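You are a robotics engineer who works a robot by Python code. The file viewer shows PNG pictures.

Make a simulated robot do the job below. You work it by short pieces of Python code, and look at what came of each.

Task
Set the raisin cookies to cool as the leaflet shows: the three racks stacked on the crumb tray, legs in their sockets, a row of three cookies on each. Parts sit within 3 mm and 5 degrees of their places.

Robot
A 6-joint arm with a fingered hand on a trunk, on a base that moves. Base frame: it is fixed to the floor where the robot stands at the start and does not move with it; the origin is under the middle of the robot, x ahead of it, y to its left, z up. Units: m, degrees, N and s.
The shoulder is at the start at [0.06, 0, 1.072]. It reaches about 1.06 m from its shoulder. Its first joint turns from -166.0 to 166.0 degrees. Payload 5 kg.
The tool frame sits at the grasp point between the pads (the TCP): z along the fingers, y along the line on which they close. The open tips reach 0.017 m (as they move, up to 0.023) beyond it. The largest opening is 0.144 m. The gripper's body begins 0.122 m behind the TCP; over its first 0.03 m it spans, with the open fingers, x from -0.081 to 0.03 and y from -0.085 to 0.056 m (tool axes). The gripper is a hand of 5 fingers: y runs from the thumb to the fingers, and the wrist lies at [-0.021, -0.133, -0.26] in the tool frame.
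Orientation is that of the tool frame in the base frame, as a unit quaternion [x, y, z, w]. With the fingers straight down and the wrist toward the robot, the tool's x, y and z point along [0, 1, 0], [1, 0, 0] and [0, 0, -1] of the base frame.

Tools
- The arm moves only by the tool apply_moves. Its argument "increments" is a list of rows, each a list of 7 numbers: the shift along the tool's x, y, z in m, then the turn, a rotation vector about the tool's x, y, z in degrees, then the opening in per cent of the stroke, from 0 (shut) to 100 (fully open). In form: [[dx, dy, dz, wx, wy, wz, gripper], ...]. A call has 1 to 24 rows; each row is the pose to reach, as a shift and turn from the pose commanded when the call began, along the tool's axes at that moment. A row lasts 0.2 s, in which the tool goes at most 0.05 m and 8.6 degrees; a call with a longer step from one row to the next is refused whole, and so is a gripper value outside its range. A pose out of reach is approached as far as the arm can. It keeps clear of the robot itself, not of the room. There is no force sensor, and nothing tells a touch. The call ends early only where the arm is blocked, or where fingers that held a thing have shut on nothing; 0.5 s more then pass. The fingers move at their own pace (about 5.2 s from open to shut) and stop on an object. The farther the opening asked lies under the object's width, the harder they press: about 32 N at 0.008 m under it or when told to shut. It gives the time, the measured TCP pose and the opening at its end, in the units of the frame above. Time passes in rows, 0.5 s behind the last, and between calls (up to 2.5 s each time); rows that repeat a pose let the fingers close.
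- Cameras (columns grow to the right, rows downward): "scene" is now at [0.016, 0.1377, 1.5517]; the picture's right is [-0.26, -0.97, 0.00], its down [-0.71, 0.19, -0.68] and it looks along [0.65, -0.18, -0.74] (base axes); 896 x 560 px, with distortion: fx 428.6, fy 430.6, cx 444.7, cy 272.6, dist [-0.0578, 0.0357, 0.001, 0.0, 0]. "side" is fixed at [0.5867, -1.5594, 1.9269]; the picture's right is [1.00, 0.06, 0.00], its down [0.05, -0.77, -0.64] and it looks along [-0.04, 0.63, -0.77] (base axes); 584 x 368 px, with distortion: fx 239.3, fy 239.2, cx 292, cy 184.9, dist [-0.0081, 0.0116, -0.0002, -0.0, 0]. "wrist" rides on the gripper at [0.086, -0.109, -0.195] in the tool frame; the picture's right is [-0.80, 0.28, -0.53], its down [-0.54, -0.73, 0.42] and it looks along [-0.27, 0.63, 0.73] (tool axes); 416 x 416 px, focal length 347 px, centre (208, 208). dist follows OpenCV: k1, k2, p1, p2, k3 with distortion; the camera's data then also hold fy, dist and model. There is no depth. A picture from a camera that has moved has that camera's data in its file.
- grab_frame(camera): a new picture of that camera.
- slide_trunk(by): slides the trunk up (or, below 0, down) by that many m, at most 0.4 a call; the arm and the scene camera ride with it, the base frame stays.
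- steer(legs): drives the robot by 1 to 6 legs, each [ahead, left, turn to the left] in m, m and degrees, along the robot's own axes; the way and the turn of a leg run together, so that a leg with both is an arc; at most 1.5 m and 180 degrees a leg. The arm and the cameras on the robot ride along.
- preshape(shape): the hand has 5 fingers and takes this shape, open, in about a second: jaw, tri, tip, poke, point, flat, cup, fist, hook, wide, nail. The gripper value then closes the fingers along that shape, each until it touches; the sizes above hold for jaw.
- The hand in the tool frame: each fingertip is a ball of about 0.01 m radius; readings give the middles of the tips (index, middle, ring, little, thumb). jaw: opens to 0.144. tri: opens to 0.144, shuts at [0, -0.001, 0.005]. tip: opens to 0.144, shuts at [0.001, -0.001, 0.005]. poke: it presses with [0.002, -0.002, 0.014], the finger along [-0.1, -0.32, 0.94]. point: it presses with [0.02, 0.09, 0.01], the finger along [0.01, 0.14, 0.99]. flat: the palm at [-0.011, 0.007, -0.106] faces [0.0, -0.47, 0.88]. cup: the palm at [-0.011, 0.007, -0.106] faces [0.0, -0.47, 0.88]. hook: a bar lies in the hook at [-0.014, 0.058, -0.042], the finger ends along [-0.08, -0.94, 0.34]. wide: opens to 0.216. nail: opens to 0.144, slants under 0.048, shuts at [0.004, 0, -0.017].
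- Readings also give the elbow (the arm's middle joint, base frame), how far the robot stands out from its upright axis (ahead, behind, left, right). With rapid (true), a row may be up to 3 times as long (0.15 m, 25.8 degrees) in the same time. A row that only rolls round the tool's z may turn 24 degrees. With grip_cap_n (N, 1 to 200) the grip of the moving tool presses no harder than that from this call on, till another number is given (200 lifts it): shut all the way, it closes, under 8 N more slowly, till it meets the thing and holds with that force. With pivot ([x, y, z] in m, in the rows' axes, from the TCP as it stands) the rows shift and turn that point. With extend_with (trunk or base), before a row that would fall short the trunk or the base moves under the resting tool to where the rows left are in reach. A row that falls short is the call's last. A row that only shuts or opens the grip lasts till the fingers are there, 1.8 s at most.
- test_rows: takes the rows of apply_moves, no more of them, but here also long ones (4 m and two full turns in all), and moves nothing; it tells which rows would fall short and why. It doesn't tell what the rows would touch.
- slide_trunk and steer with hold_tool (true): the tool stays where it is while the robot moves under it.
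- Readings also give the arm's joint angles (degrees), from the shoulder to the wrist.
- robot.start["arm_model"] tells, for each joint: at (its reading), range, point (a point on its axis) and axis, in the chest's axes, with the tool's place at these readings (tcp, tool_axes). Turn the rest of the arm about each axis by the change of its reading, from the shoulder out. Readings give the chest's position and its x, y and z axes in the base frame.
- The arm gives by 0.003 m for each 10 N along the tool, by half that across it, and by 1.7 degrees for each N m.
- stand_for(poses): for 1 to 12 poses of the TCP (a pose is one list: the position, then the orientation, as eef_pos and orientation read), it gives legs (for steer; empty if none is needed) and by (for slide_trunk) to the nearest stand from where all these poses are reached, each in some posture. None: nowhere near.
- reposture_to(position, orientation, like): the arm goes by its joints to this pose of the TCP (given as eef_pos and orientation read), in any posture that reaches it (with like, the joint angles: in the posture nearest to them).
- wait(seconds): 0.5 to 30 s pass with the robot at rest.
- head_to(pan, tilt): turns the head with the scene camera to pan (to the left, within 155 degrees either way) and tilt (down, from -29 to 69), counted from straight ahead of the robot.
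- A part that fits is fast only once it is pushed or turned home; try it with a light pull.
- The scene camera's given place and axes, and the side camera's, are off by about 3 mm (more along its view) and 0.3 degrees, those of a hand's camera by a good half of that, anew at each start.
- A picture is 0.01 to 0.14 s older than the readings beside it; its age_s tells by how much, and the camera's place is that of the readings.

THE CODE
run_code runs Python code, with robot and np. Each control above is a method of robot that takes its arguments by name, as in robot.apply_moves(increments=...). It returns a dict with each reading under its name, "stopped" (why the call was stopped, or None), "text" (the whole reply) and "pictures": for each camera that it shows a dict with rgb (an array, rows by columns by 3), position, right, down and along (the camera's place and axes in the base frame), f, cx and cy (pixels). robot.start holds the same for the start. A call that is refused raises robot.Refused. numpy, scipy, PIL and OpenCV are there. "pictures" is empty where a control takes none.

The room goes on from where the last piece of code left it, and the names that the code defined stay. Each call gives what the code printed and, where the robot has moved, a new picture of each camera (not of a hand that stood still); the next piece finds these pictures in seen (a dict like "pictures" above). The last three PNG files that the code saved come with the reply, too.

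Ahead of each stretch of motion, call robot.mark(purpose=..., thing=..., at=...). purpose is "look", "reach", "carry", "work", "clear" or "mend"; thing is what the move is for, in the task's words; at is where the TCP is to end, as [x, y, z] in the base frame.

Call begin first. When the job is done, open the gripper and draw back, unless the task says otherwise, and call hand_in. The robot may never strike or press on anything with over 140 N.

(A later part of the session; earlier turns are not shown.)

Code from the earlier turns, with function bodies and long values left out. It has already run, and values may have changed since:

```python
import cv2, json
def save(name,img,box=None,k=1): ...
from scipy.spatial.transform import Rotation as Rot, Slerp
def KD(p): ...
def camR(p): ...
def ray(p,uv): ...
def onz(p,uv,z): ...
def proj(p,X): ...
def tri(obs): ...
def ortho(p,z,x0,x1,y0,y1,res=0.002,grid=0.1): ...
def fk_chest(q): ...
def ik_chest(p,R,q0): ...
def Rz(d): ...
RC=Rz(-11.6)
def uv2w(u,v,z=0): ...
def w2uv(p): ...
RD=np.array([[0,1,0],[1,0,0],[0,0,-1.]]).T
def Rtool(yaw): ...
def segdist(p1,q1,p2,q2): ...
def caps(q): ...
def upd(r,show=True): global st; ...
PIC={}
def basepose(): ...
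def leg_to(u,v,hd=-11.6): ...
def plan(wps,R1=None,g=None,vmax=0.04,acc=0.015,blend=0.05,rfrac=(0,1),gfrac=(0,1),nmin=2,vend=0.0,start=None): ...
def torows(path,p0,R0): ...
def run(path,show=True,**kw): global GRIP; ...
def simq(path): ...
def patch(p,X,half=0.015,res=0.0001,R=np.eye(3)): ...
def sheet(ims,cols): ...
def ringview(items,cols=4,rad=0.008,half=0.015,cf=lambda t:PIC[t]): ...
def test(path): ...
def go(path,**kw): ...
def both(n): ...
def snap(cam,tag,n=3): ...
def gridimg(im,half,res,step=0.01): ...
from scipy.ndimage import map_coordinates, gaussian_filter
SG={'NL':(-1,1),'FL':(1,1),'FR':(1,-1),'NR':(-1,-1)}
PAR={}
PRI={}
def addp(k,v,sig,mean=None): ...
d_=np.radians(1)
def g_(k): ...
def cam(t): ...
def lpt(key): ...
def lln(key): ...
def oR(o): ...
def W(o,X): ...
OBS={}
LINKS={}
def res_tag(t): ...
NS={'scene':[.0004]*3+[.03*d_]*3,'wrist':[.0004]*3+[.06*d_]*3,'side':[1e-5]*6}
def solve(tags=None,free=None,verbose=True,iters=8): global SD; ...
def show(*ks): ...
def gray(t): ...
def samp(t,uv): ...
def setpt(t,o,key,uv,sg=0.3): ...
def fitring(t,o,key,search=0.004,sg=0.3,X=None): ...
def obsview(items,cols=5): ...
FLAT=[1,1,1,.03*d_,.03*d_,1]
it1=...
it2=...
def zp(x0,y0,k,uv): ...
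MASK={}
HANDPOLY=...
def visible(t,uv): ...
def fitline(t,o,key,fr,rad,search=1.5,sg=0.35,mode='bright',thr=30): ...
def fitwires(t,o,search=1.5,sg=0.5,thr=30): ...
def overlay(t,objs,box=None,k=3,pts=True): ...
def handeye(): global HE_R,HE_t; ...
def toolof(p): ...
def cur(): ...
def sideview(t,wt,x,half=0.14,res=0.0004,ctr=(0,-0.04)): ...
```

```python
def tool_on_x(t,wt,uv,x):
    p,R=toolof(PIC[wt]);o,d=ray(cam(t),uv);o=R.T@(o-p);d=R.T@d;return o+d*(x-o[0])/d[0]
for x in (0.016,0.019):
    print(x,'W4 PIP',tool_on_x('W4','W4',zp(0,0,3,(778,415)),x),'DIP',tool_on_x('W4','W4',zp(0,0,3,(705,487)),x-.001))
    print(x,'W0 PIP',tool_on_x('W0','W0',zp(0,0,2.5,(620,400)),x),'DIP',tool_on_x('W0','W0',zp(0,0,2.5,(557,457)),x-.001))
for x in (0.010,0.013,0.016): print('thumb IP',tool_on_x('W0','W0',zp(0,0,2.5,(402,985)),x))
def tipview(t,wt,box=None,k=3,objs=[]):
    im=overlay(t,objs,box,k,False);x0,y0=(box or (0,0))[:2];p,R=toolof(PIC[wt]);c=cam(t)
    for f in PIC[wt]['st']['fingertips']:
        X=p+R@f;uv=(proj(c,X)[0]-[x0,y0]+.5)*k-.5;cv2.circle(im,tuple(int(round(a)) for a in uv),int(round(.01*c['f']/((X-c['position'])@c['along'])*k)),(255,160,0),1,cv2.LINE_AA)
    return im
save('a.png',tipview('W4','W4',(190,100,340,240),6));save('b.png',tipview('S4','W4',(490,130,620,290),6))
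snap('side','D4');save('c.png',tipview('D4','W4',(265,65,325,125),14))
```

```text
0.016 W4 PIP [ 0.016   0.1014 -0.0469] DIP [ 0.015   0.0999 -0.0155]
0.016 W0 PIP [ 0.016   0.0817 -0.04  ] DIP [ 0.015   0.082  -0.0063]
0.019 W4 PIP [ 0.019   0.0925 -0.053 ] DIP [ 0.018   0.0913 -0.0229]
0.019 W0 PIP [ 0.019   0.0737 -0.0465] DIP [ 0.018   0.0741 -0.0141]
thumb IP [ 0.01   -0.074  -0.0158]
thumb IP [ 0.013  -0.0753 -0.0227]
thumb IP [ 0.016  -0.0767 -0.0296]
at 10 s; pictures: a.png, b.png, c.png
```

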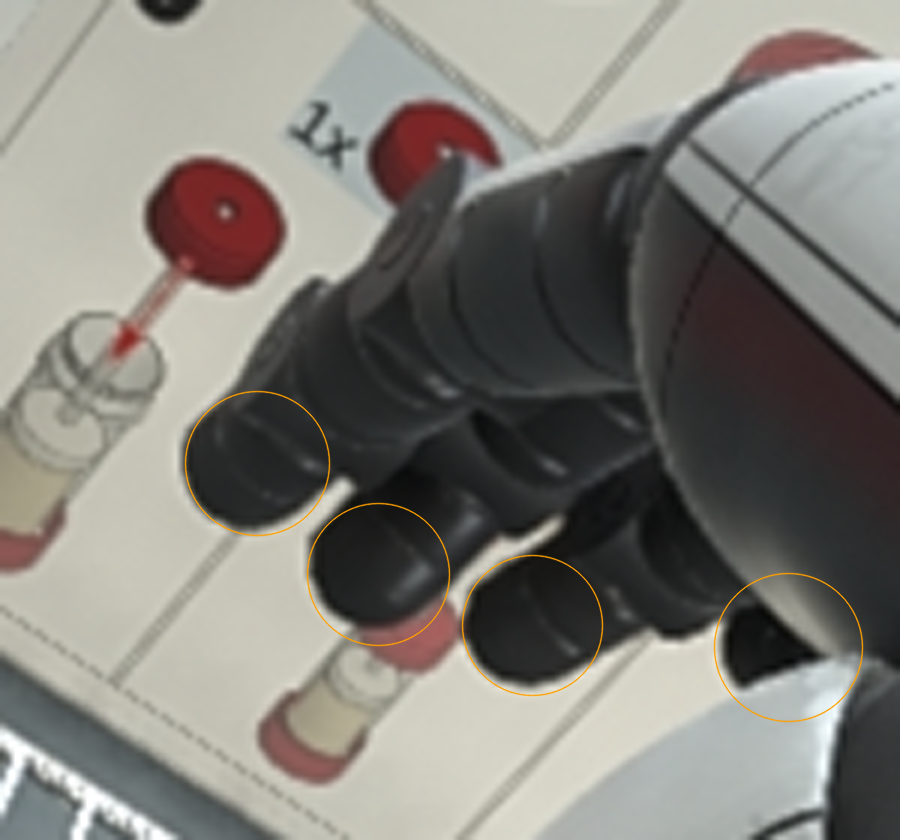

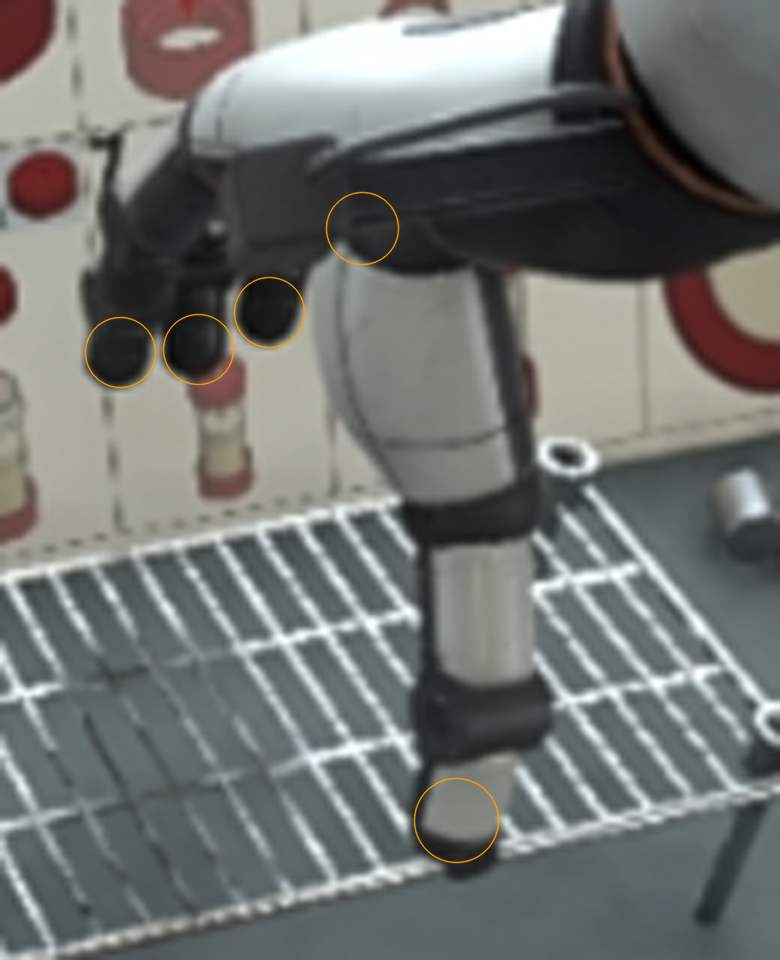

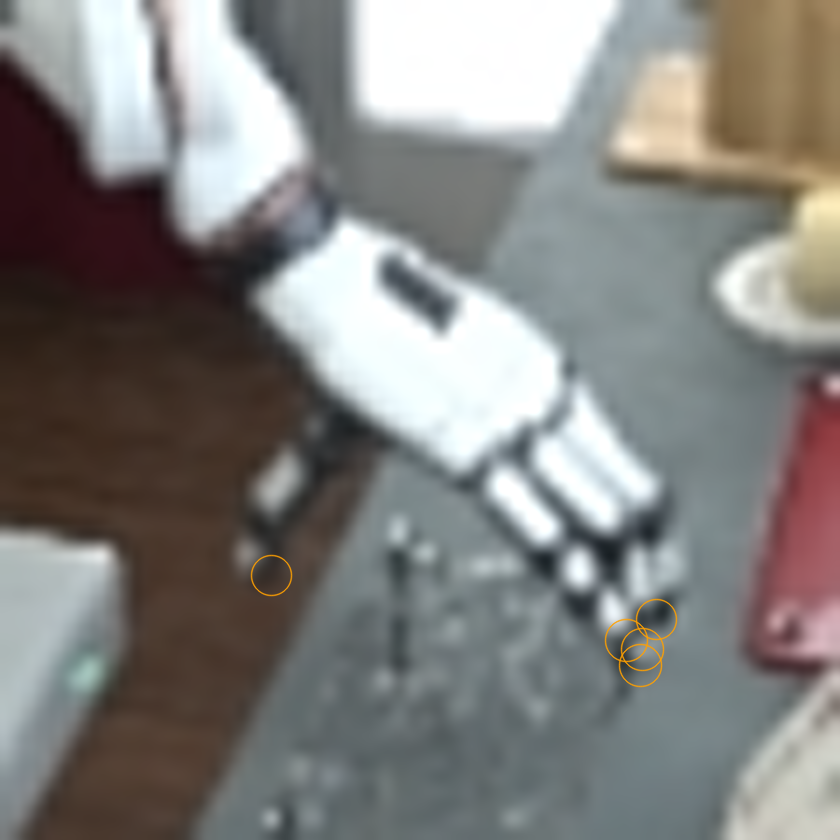

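```python
def yawof(o): return np.degrees(PAR['o_'+o][5])
Rg=Rtool(yawof('A'));gA=PAR['o_A'][:3]+Rg@[0.006,0,0]+[0,0,-0.003]
robot.mark(purpose='reach',thing='first rack',at=gA.tolist())
path=plan([gA+[0,0,0.03],gA],Rg,g=77,vmax=0.02,acc=0.01,rfrac=(0,.6))
path+=[(gA,Rg,60)]
r=go(path,grip_cap_n=14)
print(r['text'])
both(5)
save('a.png',tipview('W5','W5',objs=['A']));save('b.png',tipview('S5','W5',(430,170,640,330),6,objs=['A']))
```

```text
t 13.3 rows 7 pos [0.5478, -0.1021, 0.9252] err mm [ 1.6 -1.9 -0.6] rot err [-0.26  0.56 -0.24] w 0.1359 q [30.1, -15.3, 0.0, 127.2, 17.1, 46.1, -62.0] chest [0.1066, 0.1424, 0.9514]
t: 13.3
eef_pos: [0.5478, -0.1021, 0.9252]
orientation: [0.767, 0.642, -0.004, -0.002]
grip_width: 0.1359
shape: wide
fingertips: [[0.0086, 0.0818, 0.0036], [-0.016, 0.0775, 0.0062], [-0.0391, 0.0788, 0.0002], [-0.0607, 0.0729, -0.023], [0.0002, -0.0844, 0.0019]]
joint angles: [30.1, -15.3, 0.0, 127.2, 17.1, 46.1, -62.0]
elbow: [0.12, 0.1697, 1.3029]
joints allow a turn about the tool's z of: [10.0, -90.0]
trunk travel left (down, up): [-0.361, 0.229]
robot x, y, heading: [0.1036, 0.1407, -12.1]
stands out: [0.592, 0.319, 0.319, 0.319]
chest position: [0.1066, 0.1424, 0.9514]
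chest axes: [[0.9783, -0.2074, -0.0003], [0.2074, 0.9783, -0.0001], [0.0003, 0.0001, 1.0]]
head pan, tilt: [-14.9, 47.4]
at 13 s; pictures: scene, wrist, side, a.png, b.png
```

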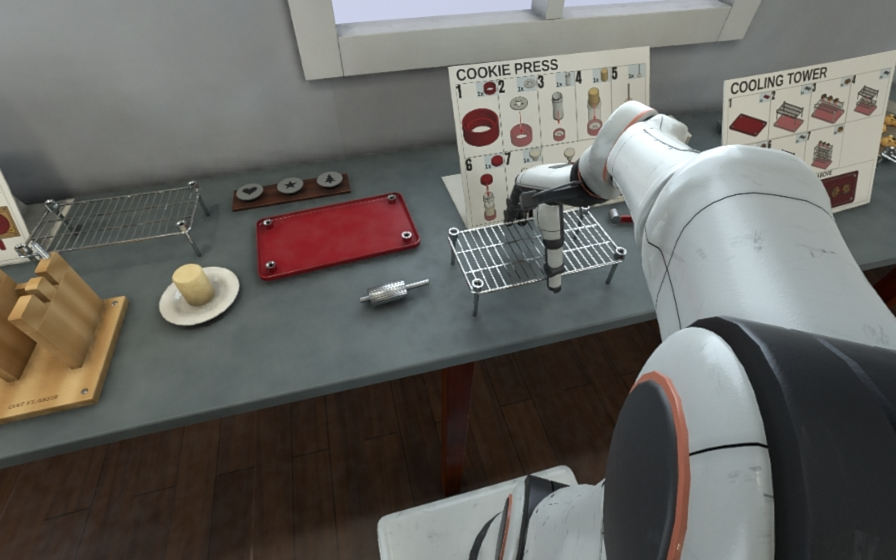

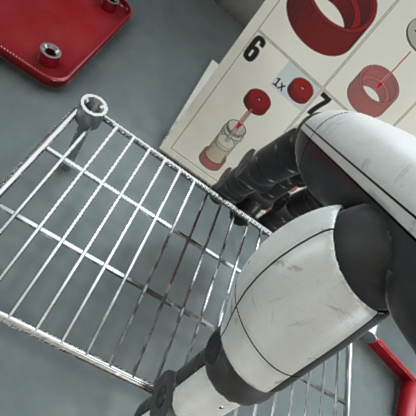

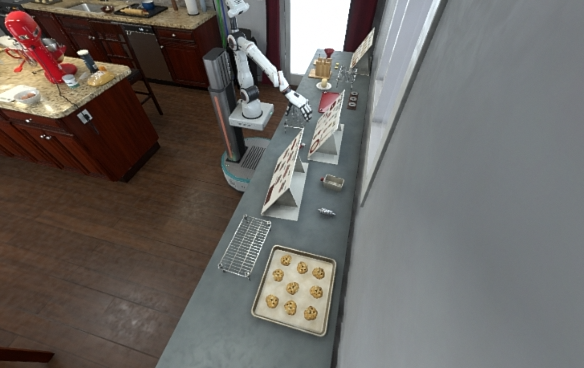

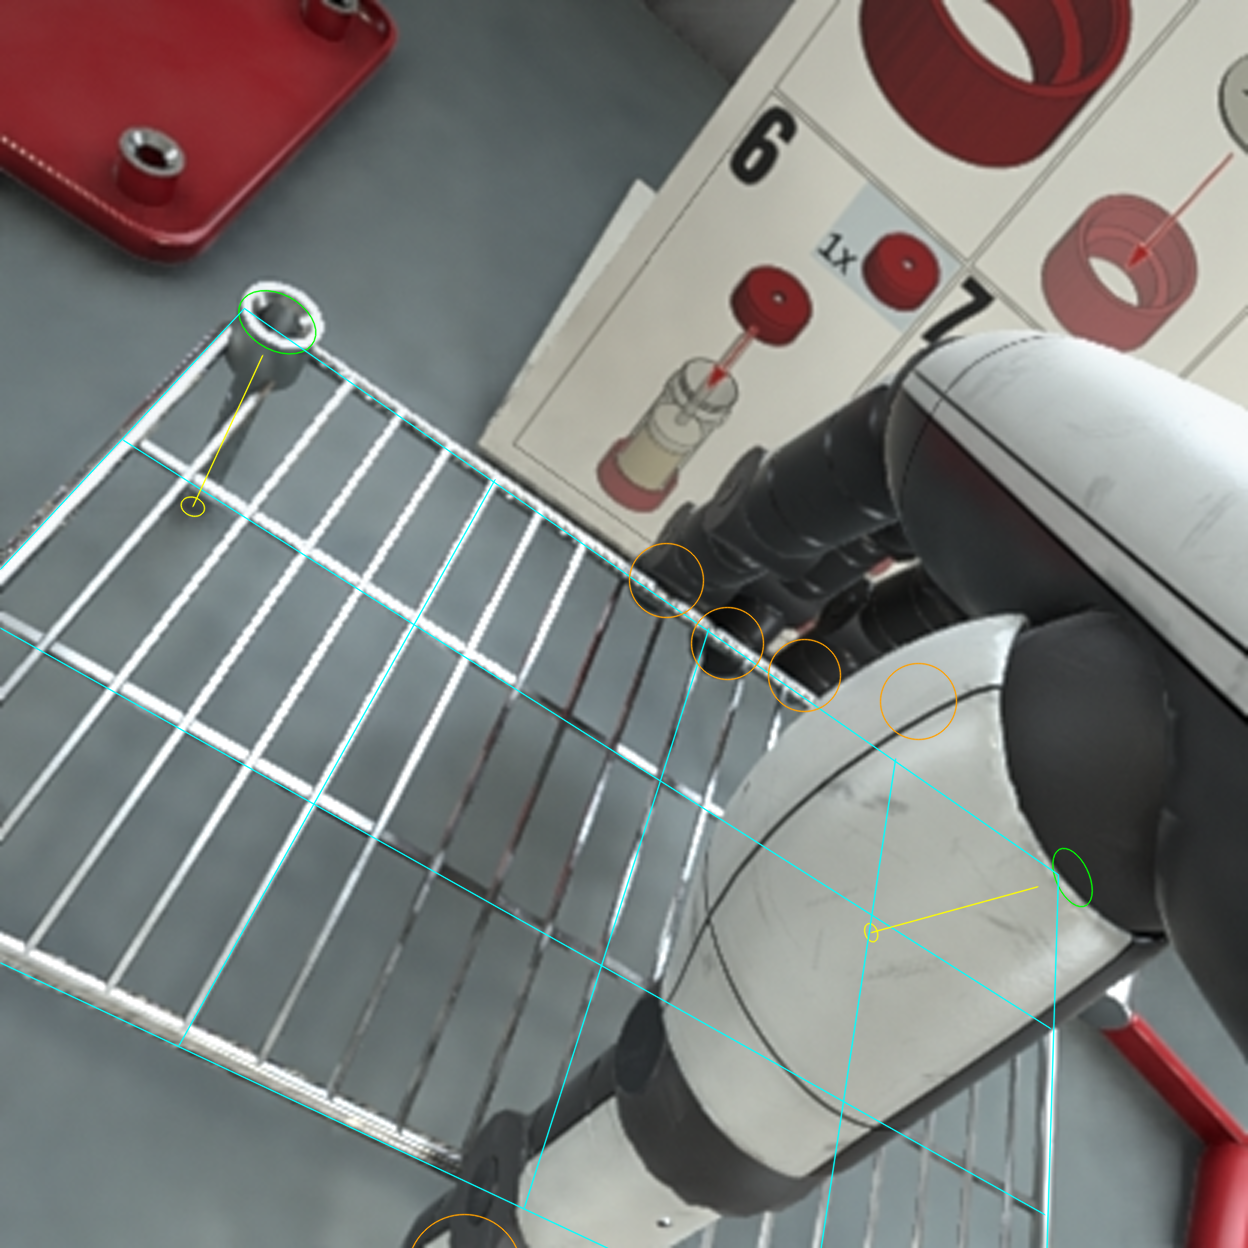

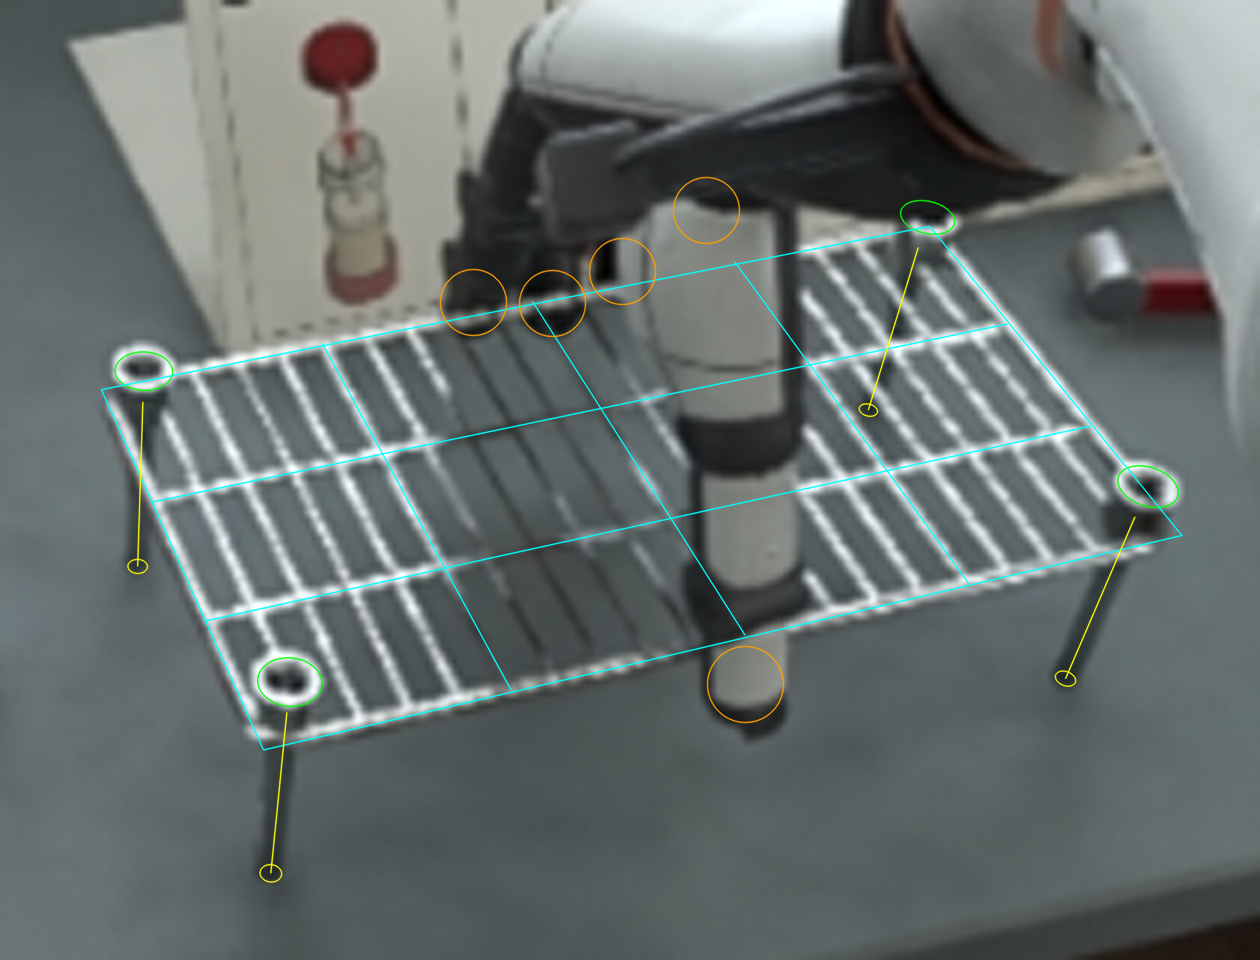

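```python
HANDPOLY=np.array([(130,416),(150,372),(175,362),(205,328),(228,275),(255,232),(215,200),(208,180),(245,143),(292,118),(320,106),(370,110),(416,130),(416,416)])
FREE=[1,1,1,1,1,1]
def setpose(o,p,R,sig=FREE): addp('o_'+o,np.r_[p,Rot.from_matrix(R).as_euler('xyz')],sig)
def inhand(o,wt):
    p,R=toolof(PIC[wt]);return R.T@(PAR['o_'+o][:3]-p),R.T@oR(o)
def armmask(t,wt):
    # polygons of the arm and hand as the head camera sees them
    s_=PIC[wt]['st'];c=cam(t);C=np.array(s_['chest position']);Rb=np.array(s_['chest axes']).T;p,R=toolof(PIC[wt])
    cs=[(C+Rb@a,C+Rb@b,r) for a,b,r in caps(s_['joint angles'])[:5]]
    ft=np.array(s_['fingertips'])
    cs+=[(p+R@ft[4],p+R@[0,-.04,-.08],.016),(p+R@[-.005,-.04,-.08],p+R@[-.02,-.02,-.13],.03),(p+R@[.086,-.109,-.195],p+R@[0,-.1,-.21],.015)]+[(p+R@f,p+R@[f[0],.07,-.08],.013) for f in ft[:4]]
    from scipy.spatial import ConvexHull
    sp=np.random.RandomState(0).randn(150,3);sp/=np.linalg.norm(sp,axis=1)[:,None];out=[]
    for a,b,r in cs:
        P=np.vstack([a+(b-a)*f+sp*r for f in(0,.5,1)]);cc=(P-c['position'])@camR(c);P=P[(cc[:,2]>0.02)&(np.hypot(cc[:,0],cc[:,1])<1.8*cc[:,2])]
        if len(P)>3: uv=proj(c,P);out.append(uv[ConvexHull(uv).vertices])
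    MASK[t]=out
def fitrack(o,n,rings_s=('NL','FL','NR'),search=(4,2,1.5),tags=None):
    S,Wt='S%s'%n,'W%s'%n;armmask(S,Wt);tags=tags or [S,Wt]
    for sr in search:
        cnt=[fitwires(t,o,sr if t[0]=='W' else min(sr,2)) for t in tags]
        if Wt in tags: fitring(Wt,o,('ring','FL'),0.001*sr,0.5)
        if sr<3 and S in tags:
            for k in rings_s: fitring(S,o,('ring',k),0.003)
        solve(tags,['o_'+o],verbose=(sr==search[-1]))
    print(cnt);show('o_'+o)
def prin(o,wt):
    t,R=inhand(o,wt);print('in hand',(t*1000).round(1),np.degrees(Rot.from_matrix(R@RD).as_rotvec()).round(2))
setpose('A5',PAR['o_A'][:3]+[.001,0,0],oR('A'));fitrack('A5',5);prin('A5','W5')
fitring('W5','T',('sock','NR'))
place=PAR['o_T'][:3]+[0,0,0.052]
robot.mark(purpose='carry',thing='first rack',at=place.tolist())
p,R=cur()
r=go(plan([p+[0,0,0.035],p+RC@[0,0.03,0.06]],R,vmax=0.02,acc=0.006,blend=0.02))
print(r['fingertips'])
both(6)
t_,R_=inhand('A5','W5');p,R=toolof(PIC['W6']);setpose('A6',p+R@t_,R@R_)
save('a.png',tipview('W6','W6',objs=['A6']));save('b.png',tipview('S6','W6',(410,140,640,330),6,objs=['A6']))
```

```text
rms {'S5': 0.55, 'W5': 0.32}
[72, 49]
o_A5 [ 546.84 -106.1   929.18    0.05   -0.18  -10.28] +- [0.17 0.07 0.19 0.1  0.2  0.06]
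in hand [-4.2 -0.7 -3.6] [-0.69  0.41  0.07]
t 15.2 rows 8 pos [0.5517, -0.0715, 0.9865] err mm [-1.9  1.2  1.2] rot err [-0.23 -0.4  -0.07] w 0.1302 q [25.7, -20.4, 0.0, 122.8, 7.9, 53.6, -52.7] chest [0.1065, 0.1425, 0.9514]
[[0.0081, 0.0746, 0.0066], [-0.0154, 0.0748, 0.0051], [-0.0396, 0.076, 0.0007], [-0.0618, 0.0747, -0.0246], [-0.0001, -0.0767, 0.0045]]
at 15 s; pictures: scene, wrist, side, a.png, b.png
```

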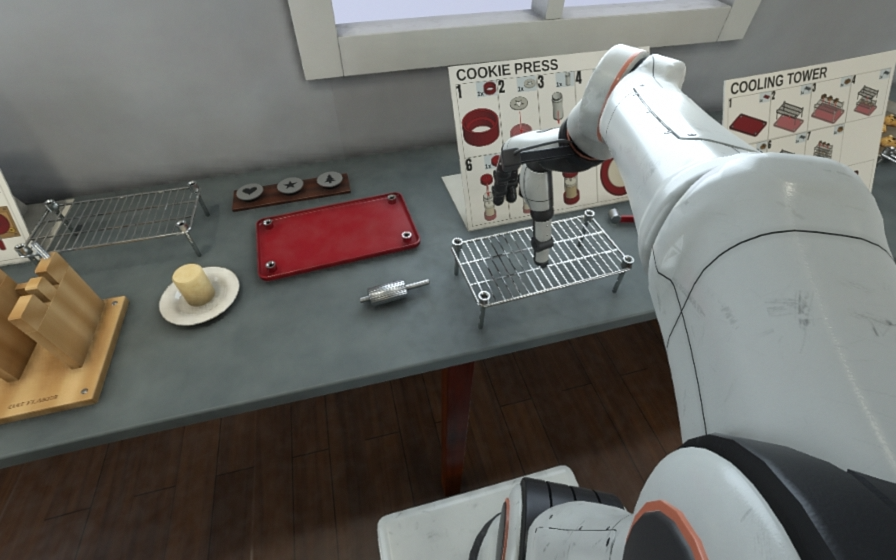

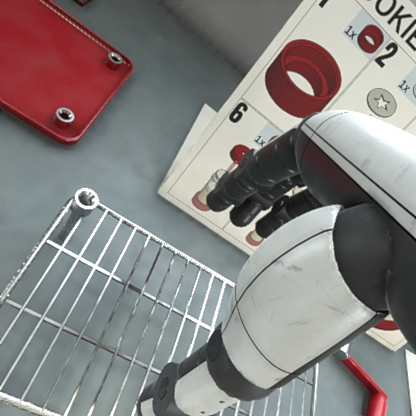

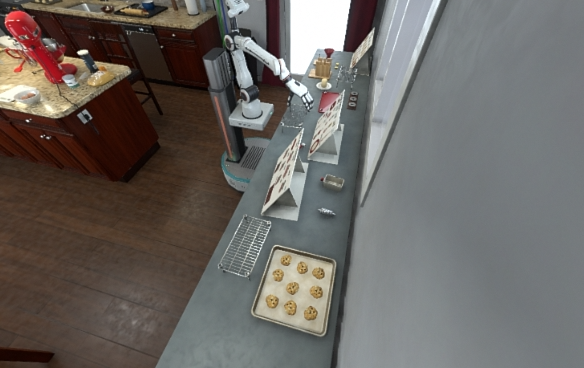

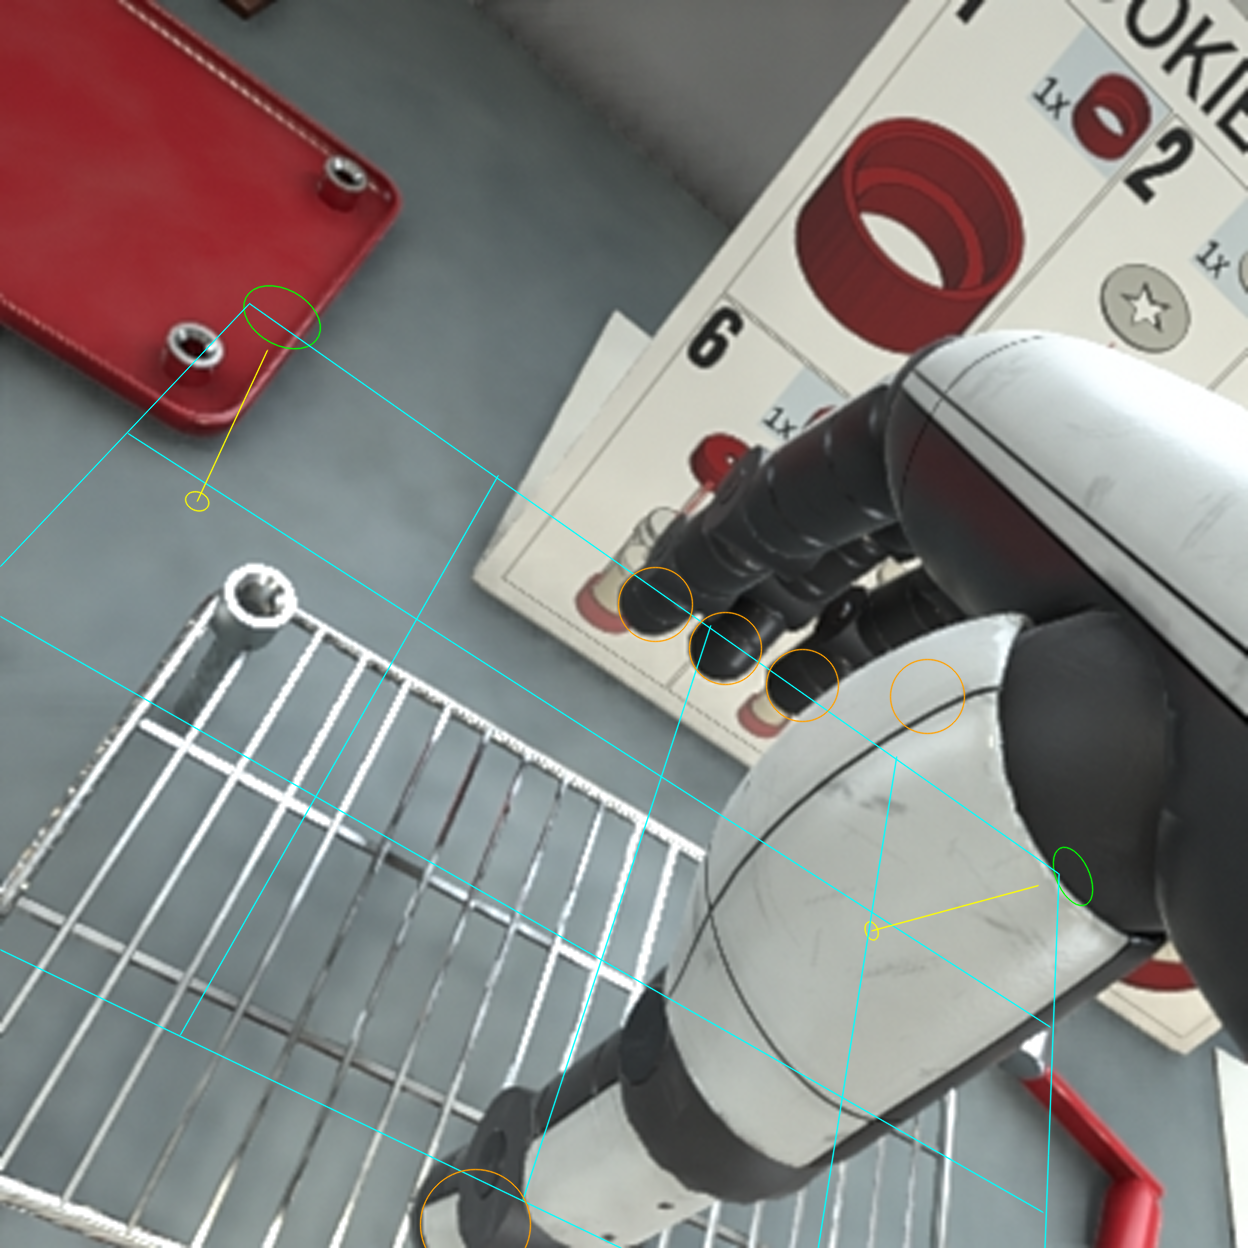

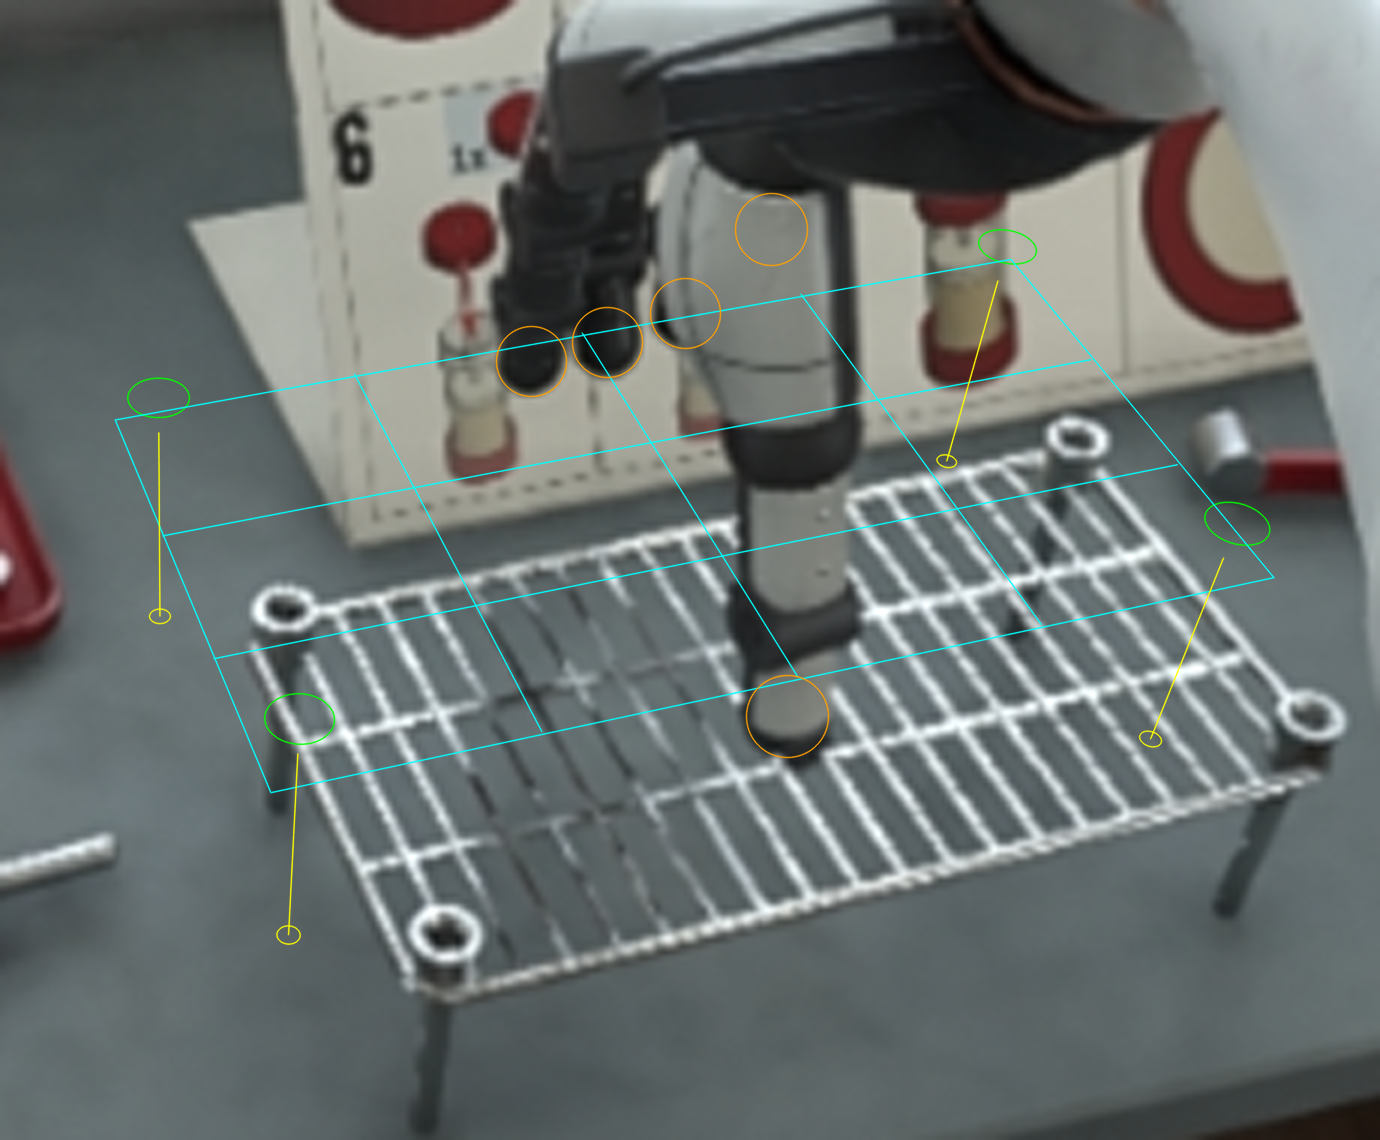

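```python
def gam(im,g=0.55): return (255*(im/255.)**g).astype(np.uint8)
def crop(t,box,k,g=1): 
    x0,y0,x1,y1=box;return gam(cv2.resize(PIC[t]['rgb'][y0:y1,x0:x1],None,fx=k,fy=k,interpolation=cv2.INTER_CUBIC),g)
save('a.png',sheet([crop(t,(115,316,235,416),6,.55) for t in ['W5','W6']]+[crop(t,(190,140,310,240),6,.5) for t in ['W5','W6']],2))
save('b.png',sheet([crop('S5',(532,225,577,300),9,.6),crop('S6',(520,200,565,275),9,.6),crop('S4',(546,208,591,283),9,.6),crop('S3',(346,260,391,335),9,.6)],4))
snap('side','D6',6);save('c.png',tipview('D6','W6',(265,65,325,125),14))
```

```text
at 15 s; pictures: a.png, b.png, c.png
```

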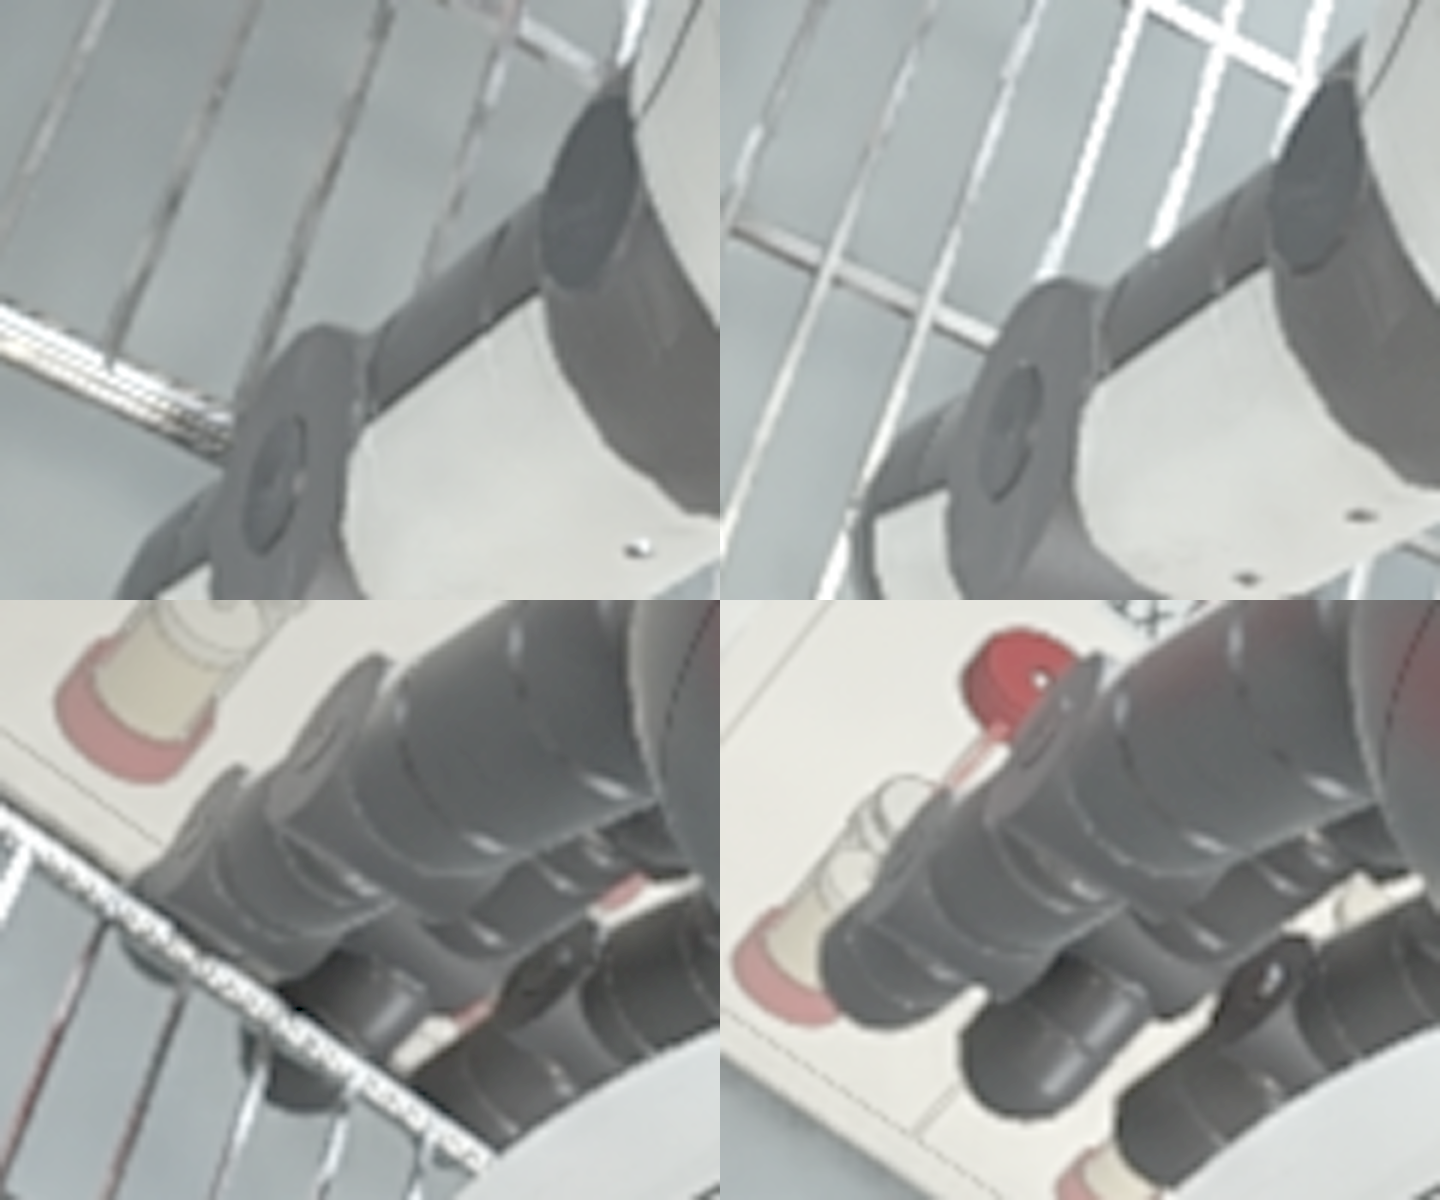

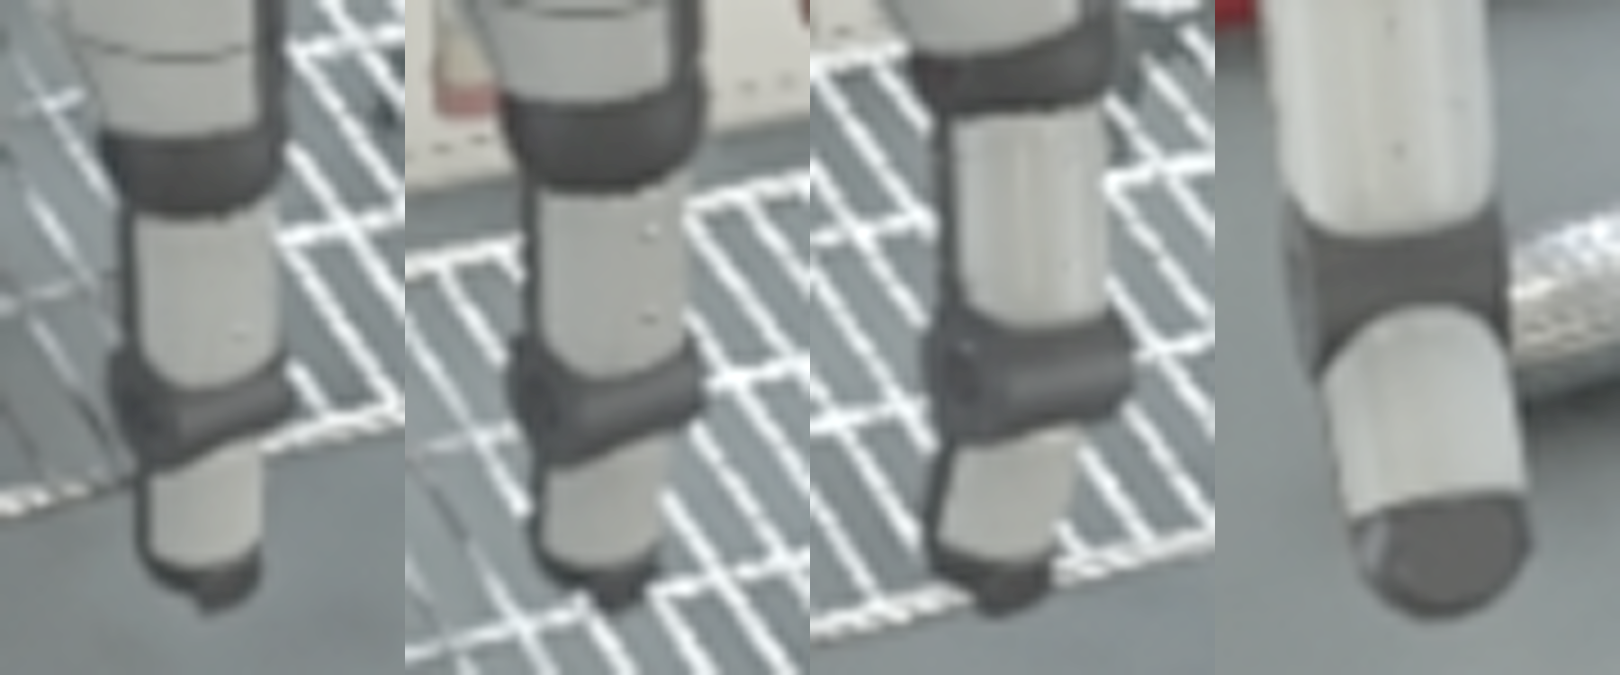

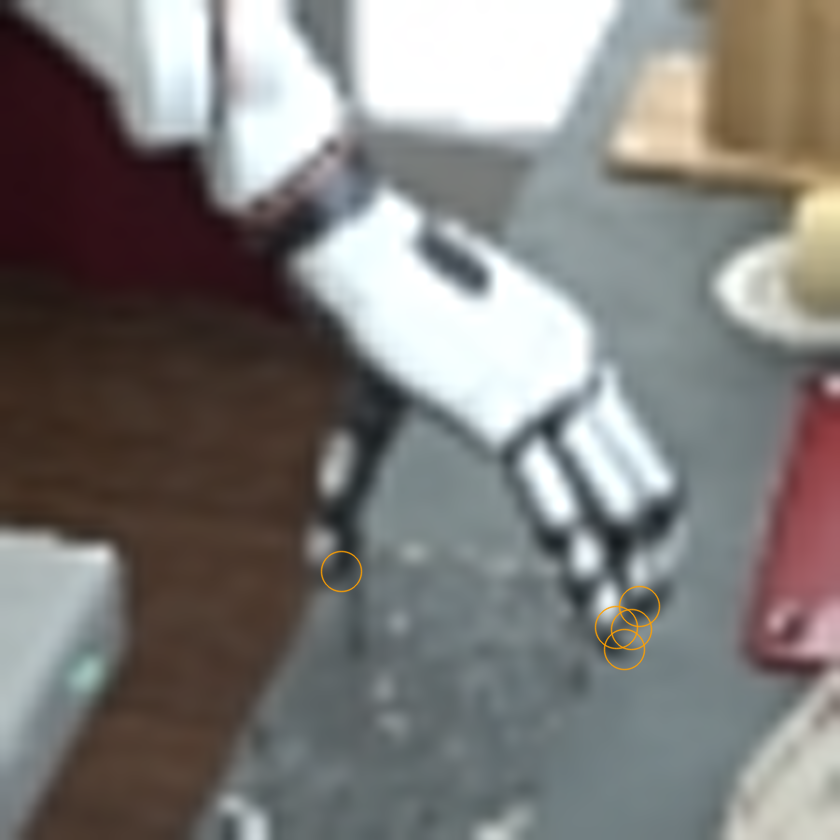

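```python
for n,w,s_ in [(5,(275,485),zp(532,225,9,(135,412))),(6,(292,430),zp(520,200,9,(135,403)))]:
    X,e=tri([(cam('W%d'%n),zp(115,316,6,w)),(cam('S%d'%n),s_)]);p,R=toolof(PIC['W%d'%n]);print(n,'IP',R.T@(X-p),e,PIC['W%d'%n]['st']['fingertips'][4])
for x in (0.0175,0.019):
  for n,a,b in [(5,(325,140),(205,230)),(6,(322,140),(193,250))]:
    t='W%d'%n;print(n,tool_on_x(t,t,zp(190,140,6,a),x),tool_on_x(t,t,zp(190,140,6,b),x-.0007),PIC[t]['st']['fingertips'][0])
# thumb MCP screw
for x in (0.012,0.016,0.02): print(tool_on_x('W5','W5',zp(115,316,6,(590,190)),x))
c6=cam('S6');P=[onz(c6,zp(410,140,6,uv),0.941) for uv in [(445,932),(283,608),(1076,438),(1309,714)]]
d=P[0]+P[1]-P[2]-P[3];print(np.mean(P,0),np.degrees(np.arctan2(-d[0],d[1])))
setpose('A6',np.mean(P,0)-[0,0,g_('hs')],Rz(np.degrees(np.arctan2(-d[0],d[1]))),FLAT)
LINKS['A6']=lambda:(PAR['o_A6'][2]-g_('zt')-g_('hf'))/1e-4
fitrack('A6',6,('NL','FL','NR','FR'),(2,1.5))
for k in ['FR','NR']: print(fitring('W6','T',('sock',k)))
solve();show('o_T','o_A6','o_A5','m_scene','m_wrist');print(handeye(),-HE_R.T@HE_t);prin('A5','W5')
ims=[]
for t,o in [('W5','A5'),('W6','A6')]:
    for X in [[-.07,.06,-.002],[.07,.06,-.002],[0,.1355,-.002]]:
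        ims.append(gridimg(patch(cam(t),W(o,X),0.015,0.0000751,oR(o)),0.015,0.0000751,0.002)[:400,:400])
save('a.png',sheet(ims,3))
```

```text
5 IP [ 0.0138 -0.0767 -0.0249] [0.0003, 0.0003] [0.0002, -0.0844, 0.0019]
6 IP [ 0.0135 -0.0728 -0.025 ] [0.0003, 0.0003] [-0.0001, -0.0767, 0.0045]
5 [ 0.0175  0.0781 -0.0385] [ 0.0168  0.0834 -0.0099] [0.0086, 0.0818, 0.0036]
6 [ 0.0175  0.0788 -0.0377] [ 0.0168  0.0806 -0.0084] [0.0081, 0.0746, 0.0066]
5 [ 0.019   0.0741 -0.0419] [ 0.0183  0.0793 -0.0138] [0.0086, 0.0818, 0.0036]
6 [ 0.019   0.0748 -0.0411] [ 0.0183  0.0766 -0.0123] [0.0081, 0.0746, 0.0066]
[ 0.012  -0.0568 -0.0579]
[ 0.016  -0.0596 -0.0651]
[ 0.02   -0.0623 -0.0723]
[ 0.5242 -0.1018  0.941 ] -8.944497748253411
rms {'S6': 0.57, 'W6': 0.48}
[82, 38]
o_A6 [ 523.28 -100.94  929.38   -0.01    0.     -9.03] +- [0.12 0.07 0.09 0.03 0.03 0.06]
[0.6 1. ]
[0.8 0.8]
rms {'S0': 0.29, 'S1': 0.21, 'S2': 0.27, 'S4': 0.27, 'W3': 0.64, 'W4': 0.22, 'W0': 0.8, 'S5': 0.23, 'W5': 0.21, 'S6': 0.22, 'W6': 0.27}
o_T [798.93 175.89 879.45  -0.    -0.01  -8.29] +- [1.37 1.48 1.98 0.03 0.03 0.09]
o_A6 [ 523.21 -100.71  929.46   -0.     -0.     -8.98] +- [1.22 1.33 1.87 0.03 0.03 0.1 ]
o_A5 [ 546.66 -105.66  929.26   -0.01   -0.07  -10.21] +- [1.23 1.33 1.87 0.11 0.23 0.1 ]
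m_scene [-0.09  1.31 -1.44  0.04  0.29 -0.4 ] +- [1.46 1.62 2.37 0.08 0.07 0.07]
m_wrist [-1.01 -0.35 -0.47 -0.03 -0.06  0.08] +- [1.3  1.29 1.81 0.07 0.07 0.08]
(array([[-0.5771, -0.6224,  0.99  ],
       [ 0.9604, -0.2078, -0.6614],
       [-0.1221, -0.0853, -0.653 ],
       [ 0.205 ,  0.6477,  0.1904],
       [-0.1479, -0.6086,  0.2787],
       [-0.1846,  0.3796,  0.0437],
       [-0.1337,  0.4968, -0.1884]]), array([[ 0.0562, -0.2114,  0.053 ],
       [-0.0055,  0.0069,  0.0755],
       [-0.1109, -0.0858, -0.0366],
       [ 0.0157,  0.1401, -0.1003],
       [ 0.0438,  0.0329,  0.0898],
       [-0.0412,  0.1263, -0.0485],
       [ 0.0418, -0.009 , -0.0328]])) [ 0.0866 -0.1077 -0.1933]
in hand [-3.8 -0.8 -3.7] [-0.59  0.32  0.02]
at 15 s; pictures: a.png
```

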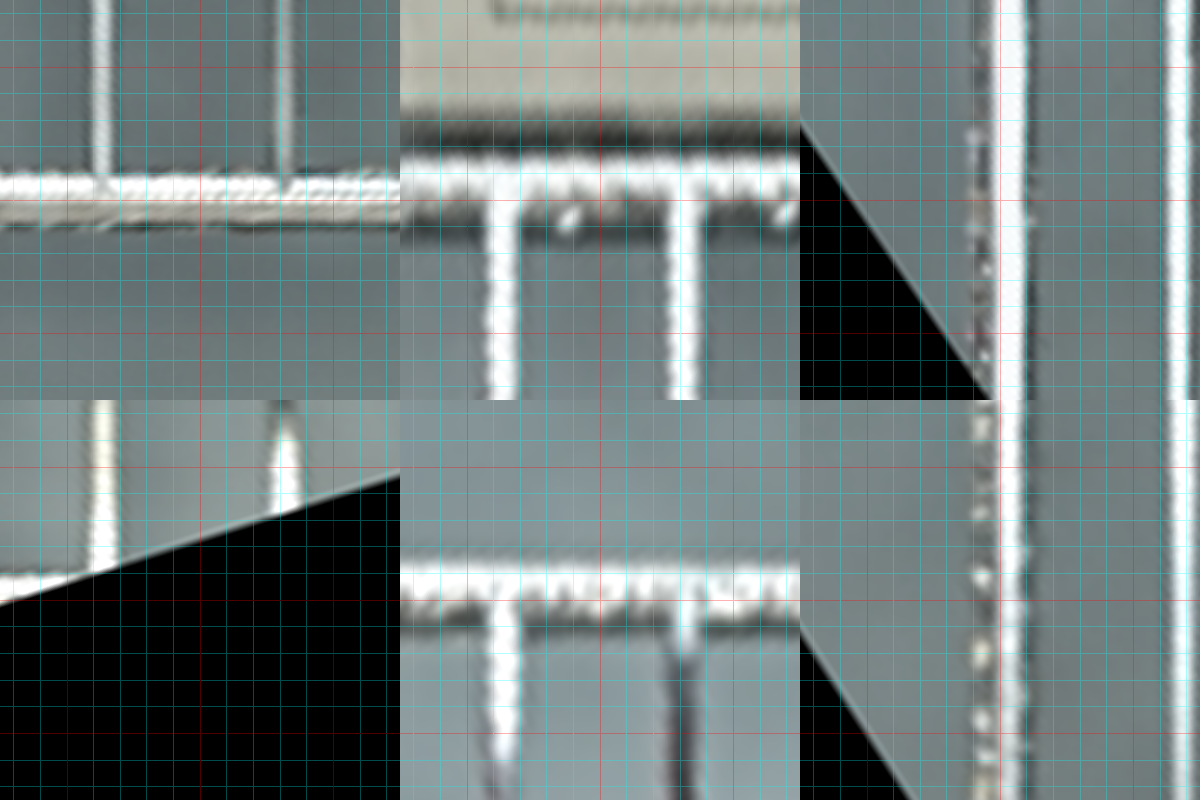

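```python
def lab(im,t): im=im.copy();cv2.putText(im,t,(5,20),0,0.7,(255,255,0),2);return im
save('a.png',sheet([lab(crop(t,b,6,.5),t) for t,b in [('W0',(190,130,310,235)),('W4',(205,110,325,215)),('W3',(225,85,345,190)),('W6',(190,135,310,240))]],2))
save('b.png',sheet([lab(crop(t,(145,326,265,416),6,.55),t) for t in ['W0','W4','W3','W6']],2))
save('c.png',sheet([crop('D0',(225,5,275,55),14),crop('D4',(270,68,320,118),14)],2))
```

```text
at 15 s; pictures: a.png, b.png, c.png
```

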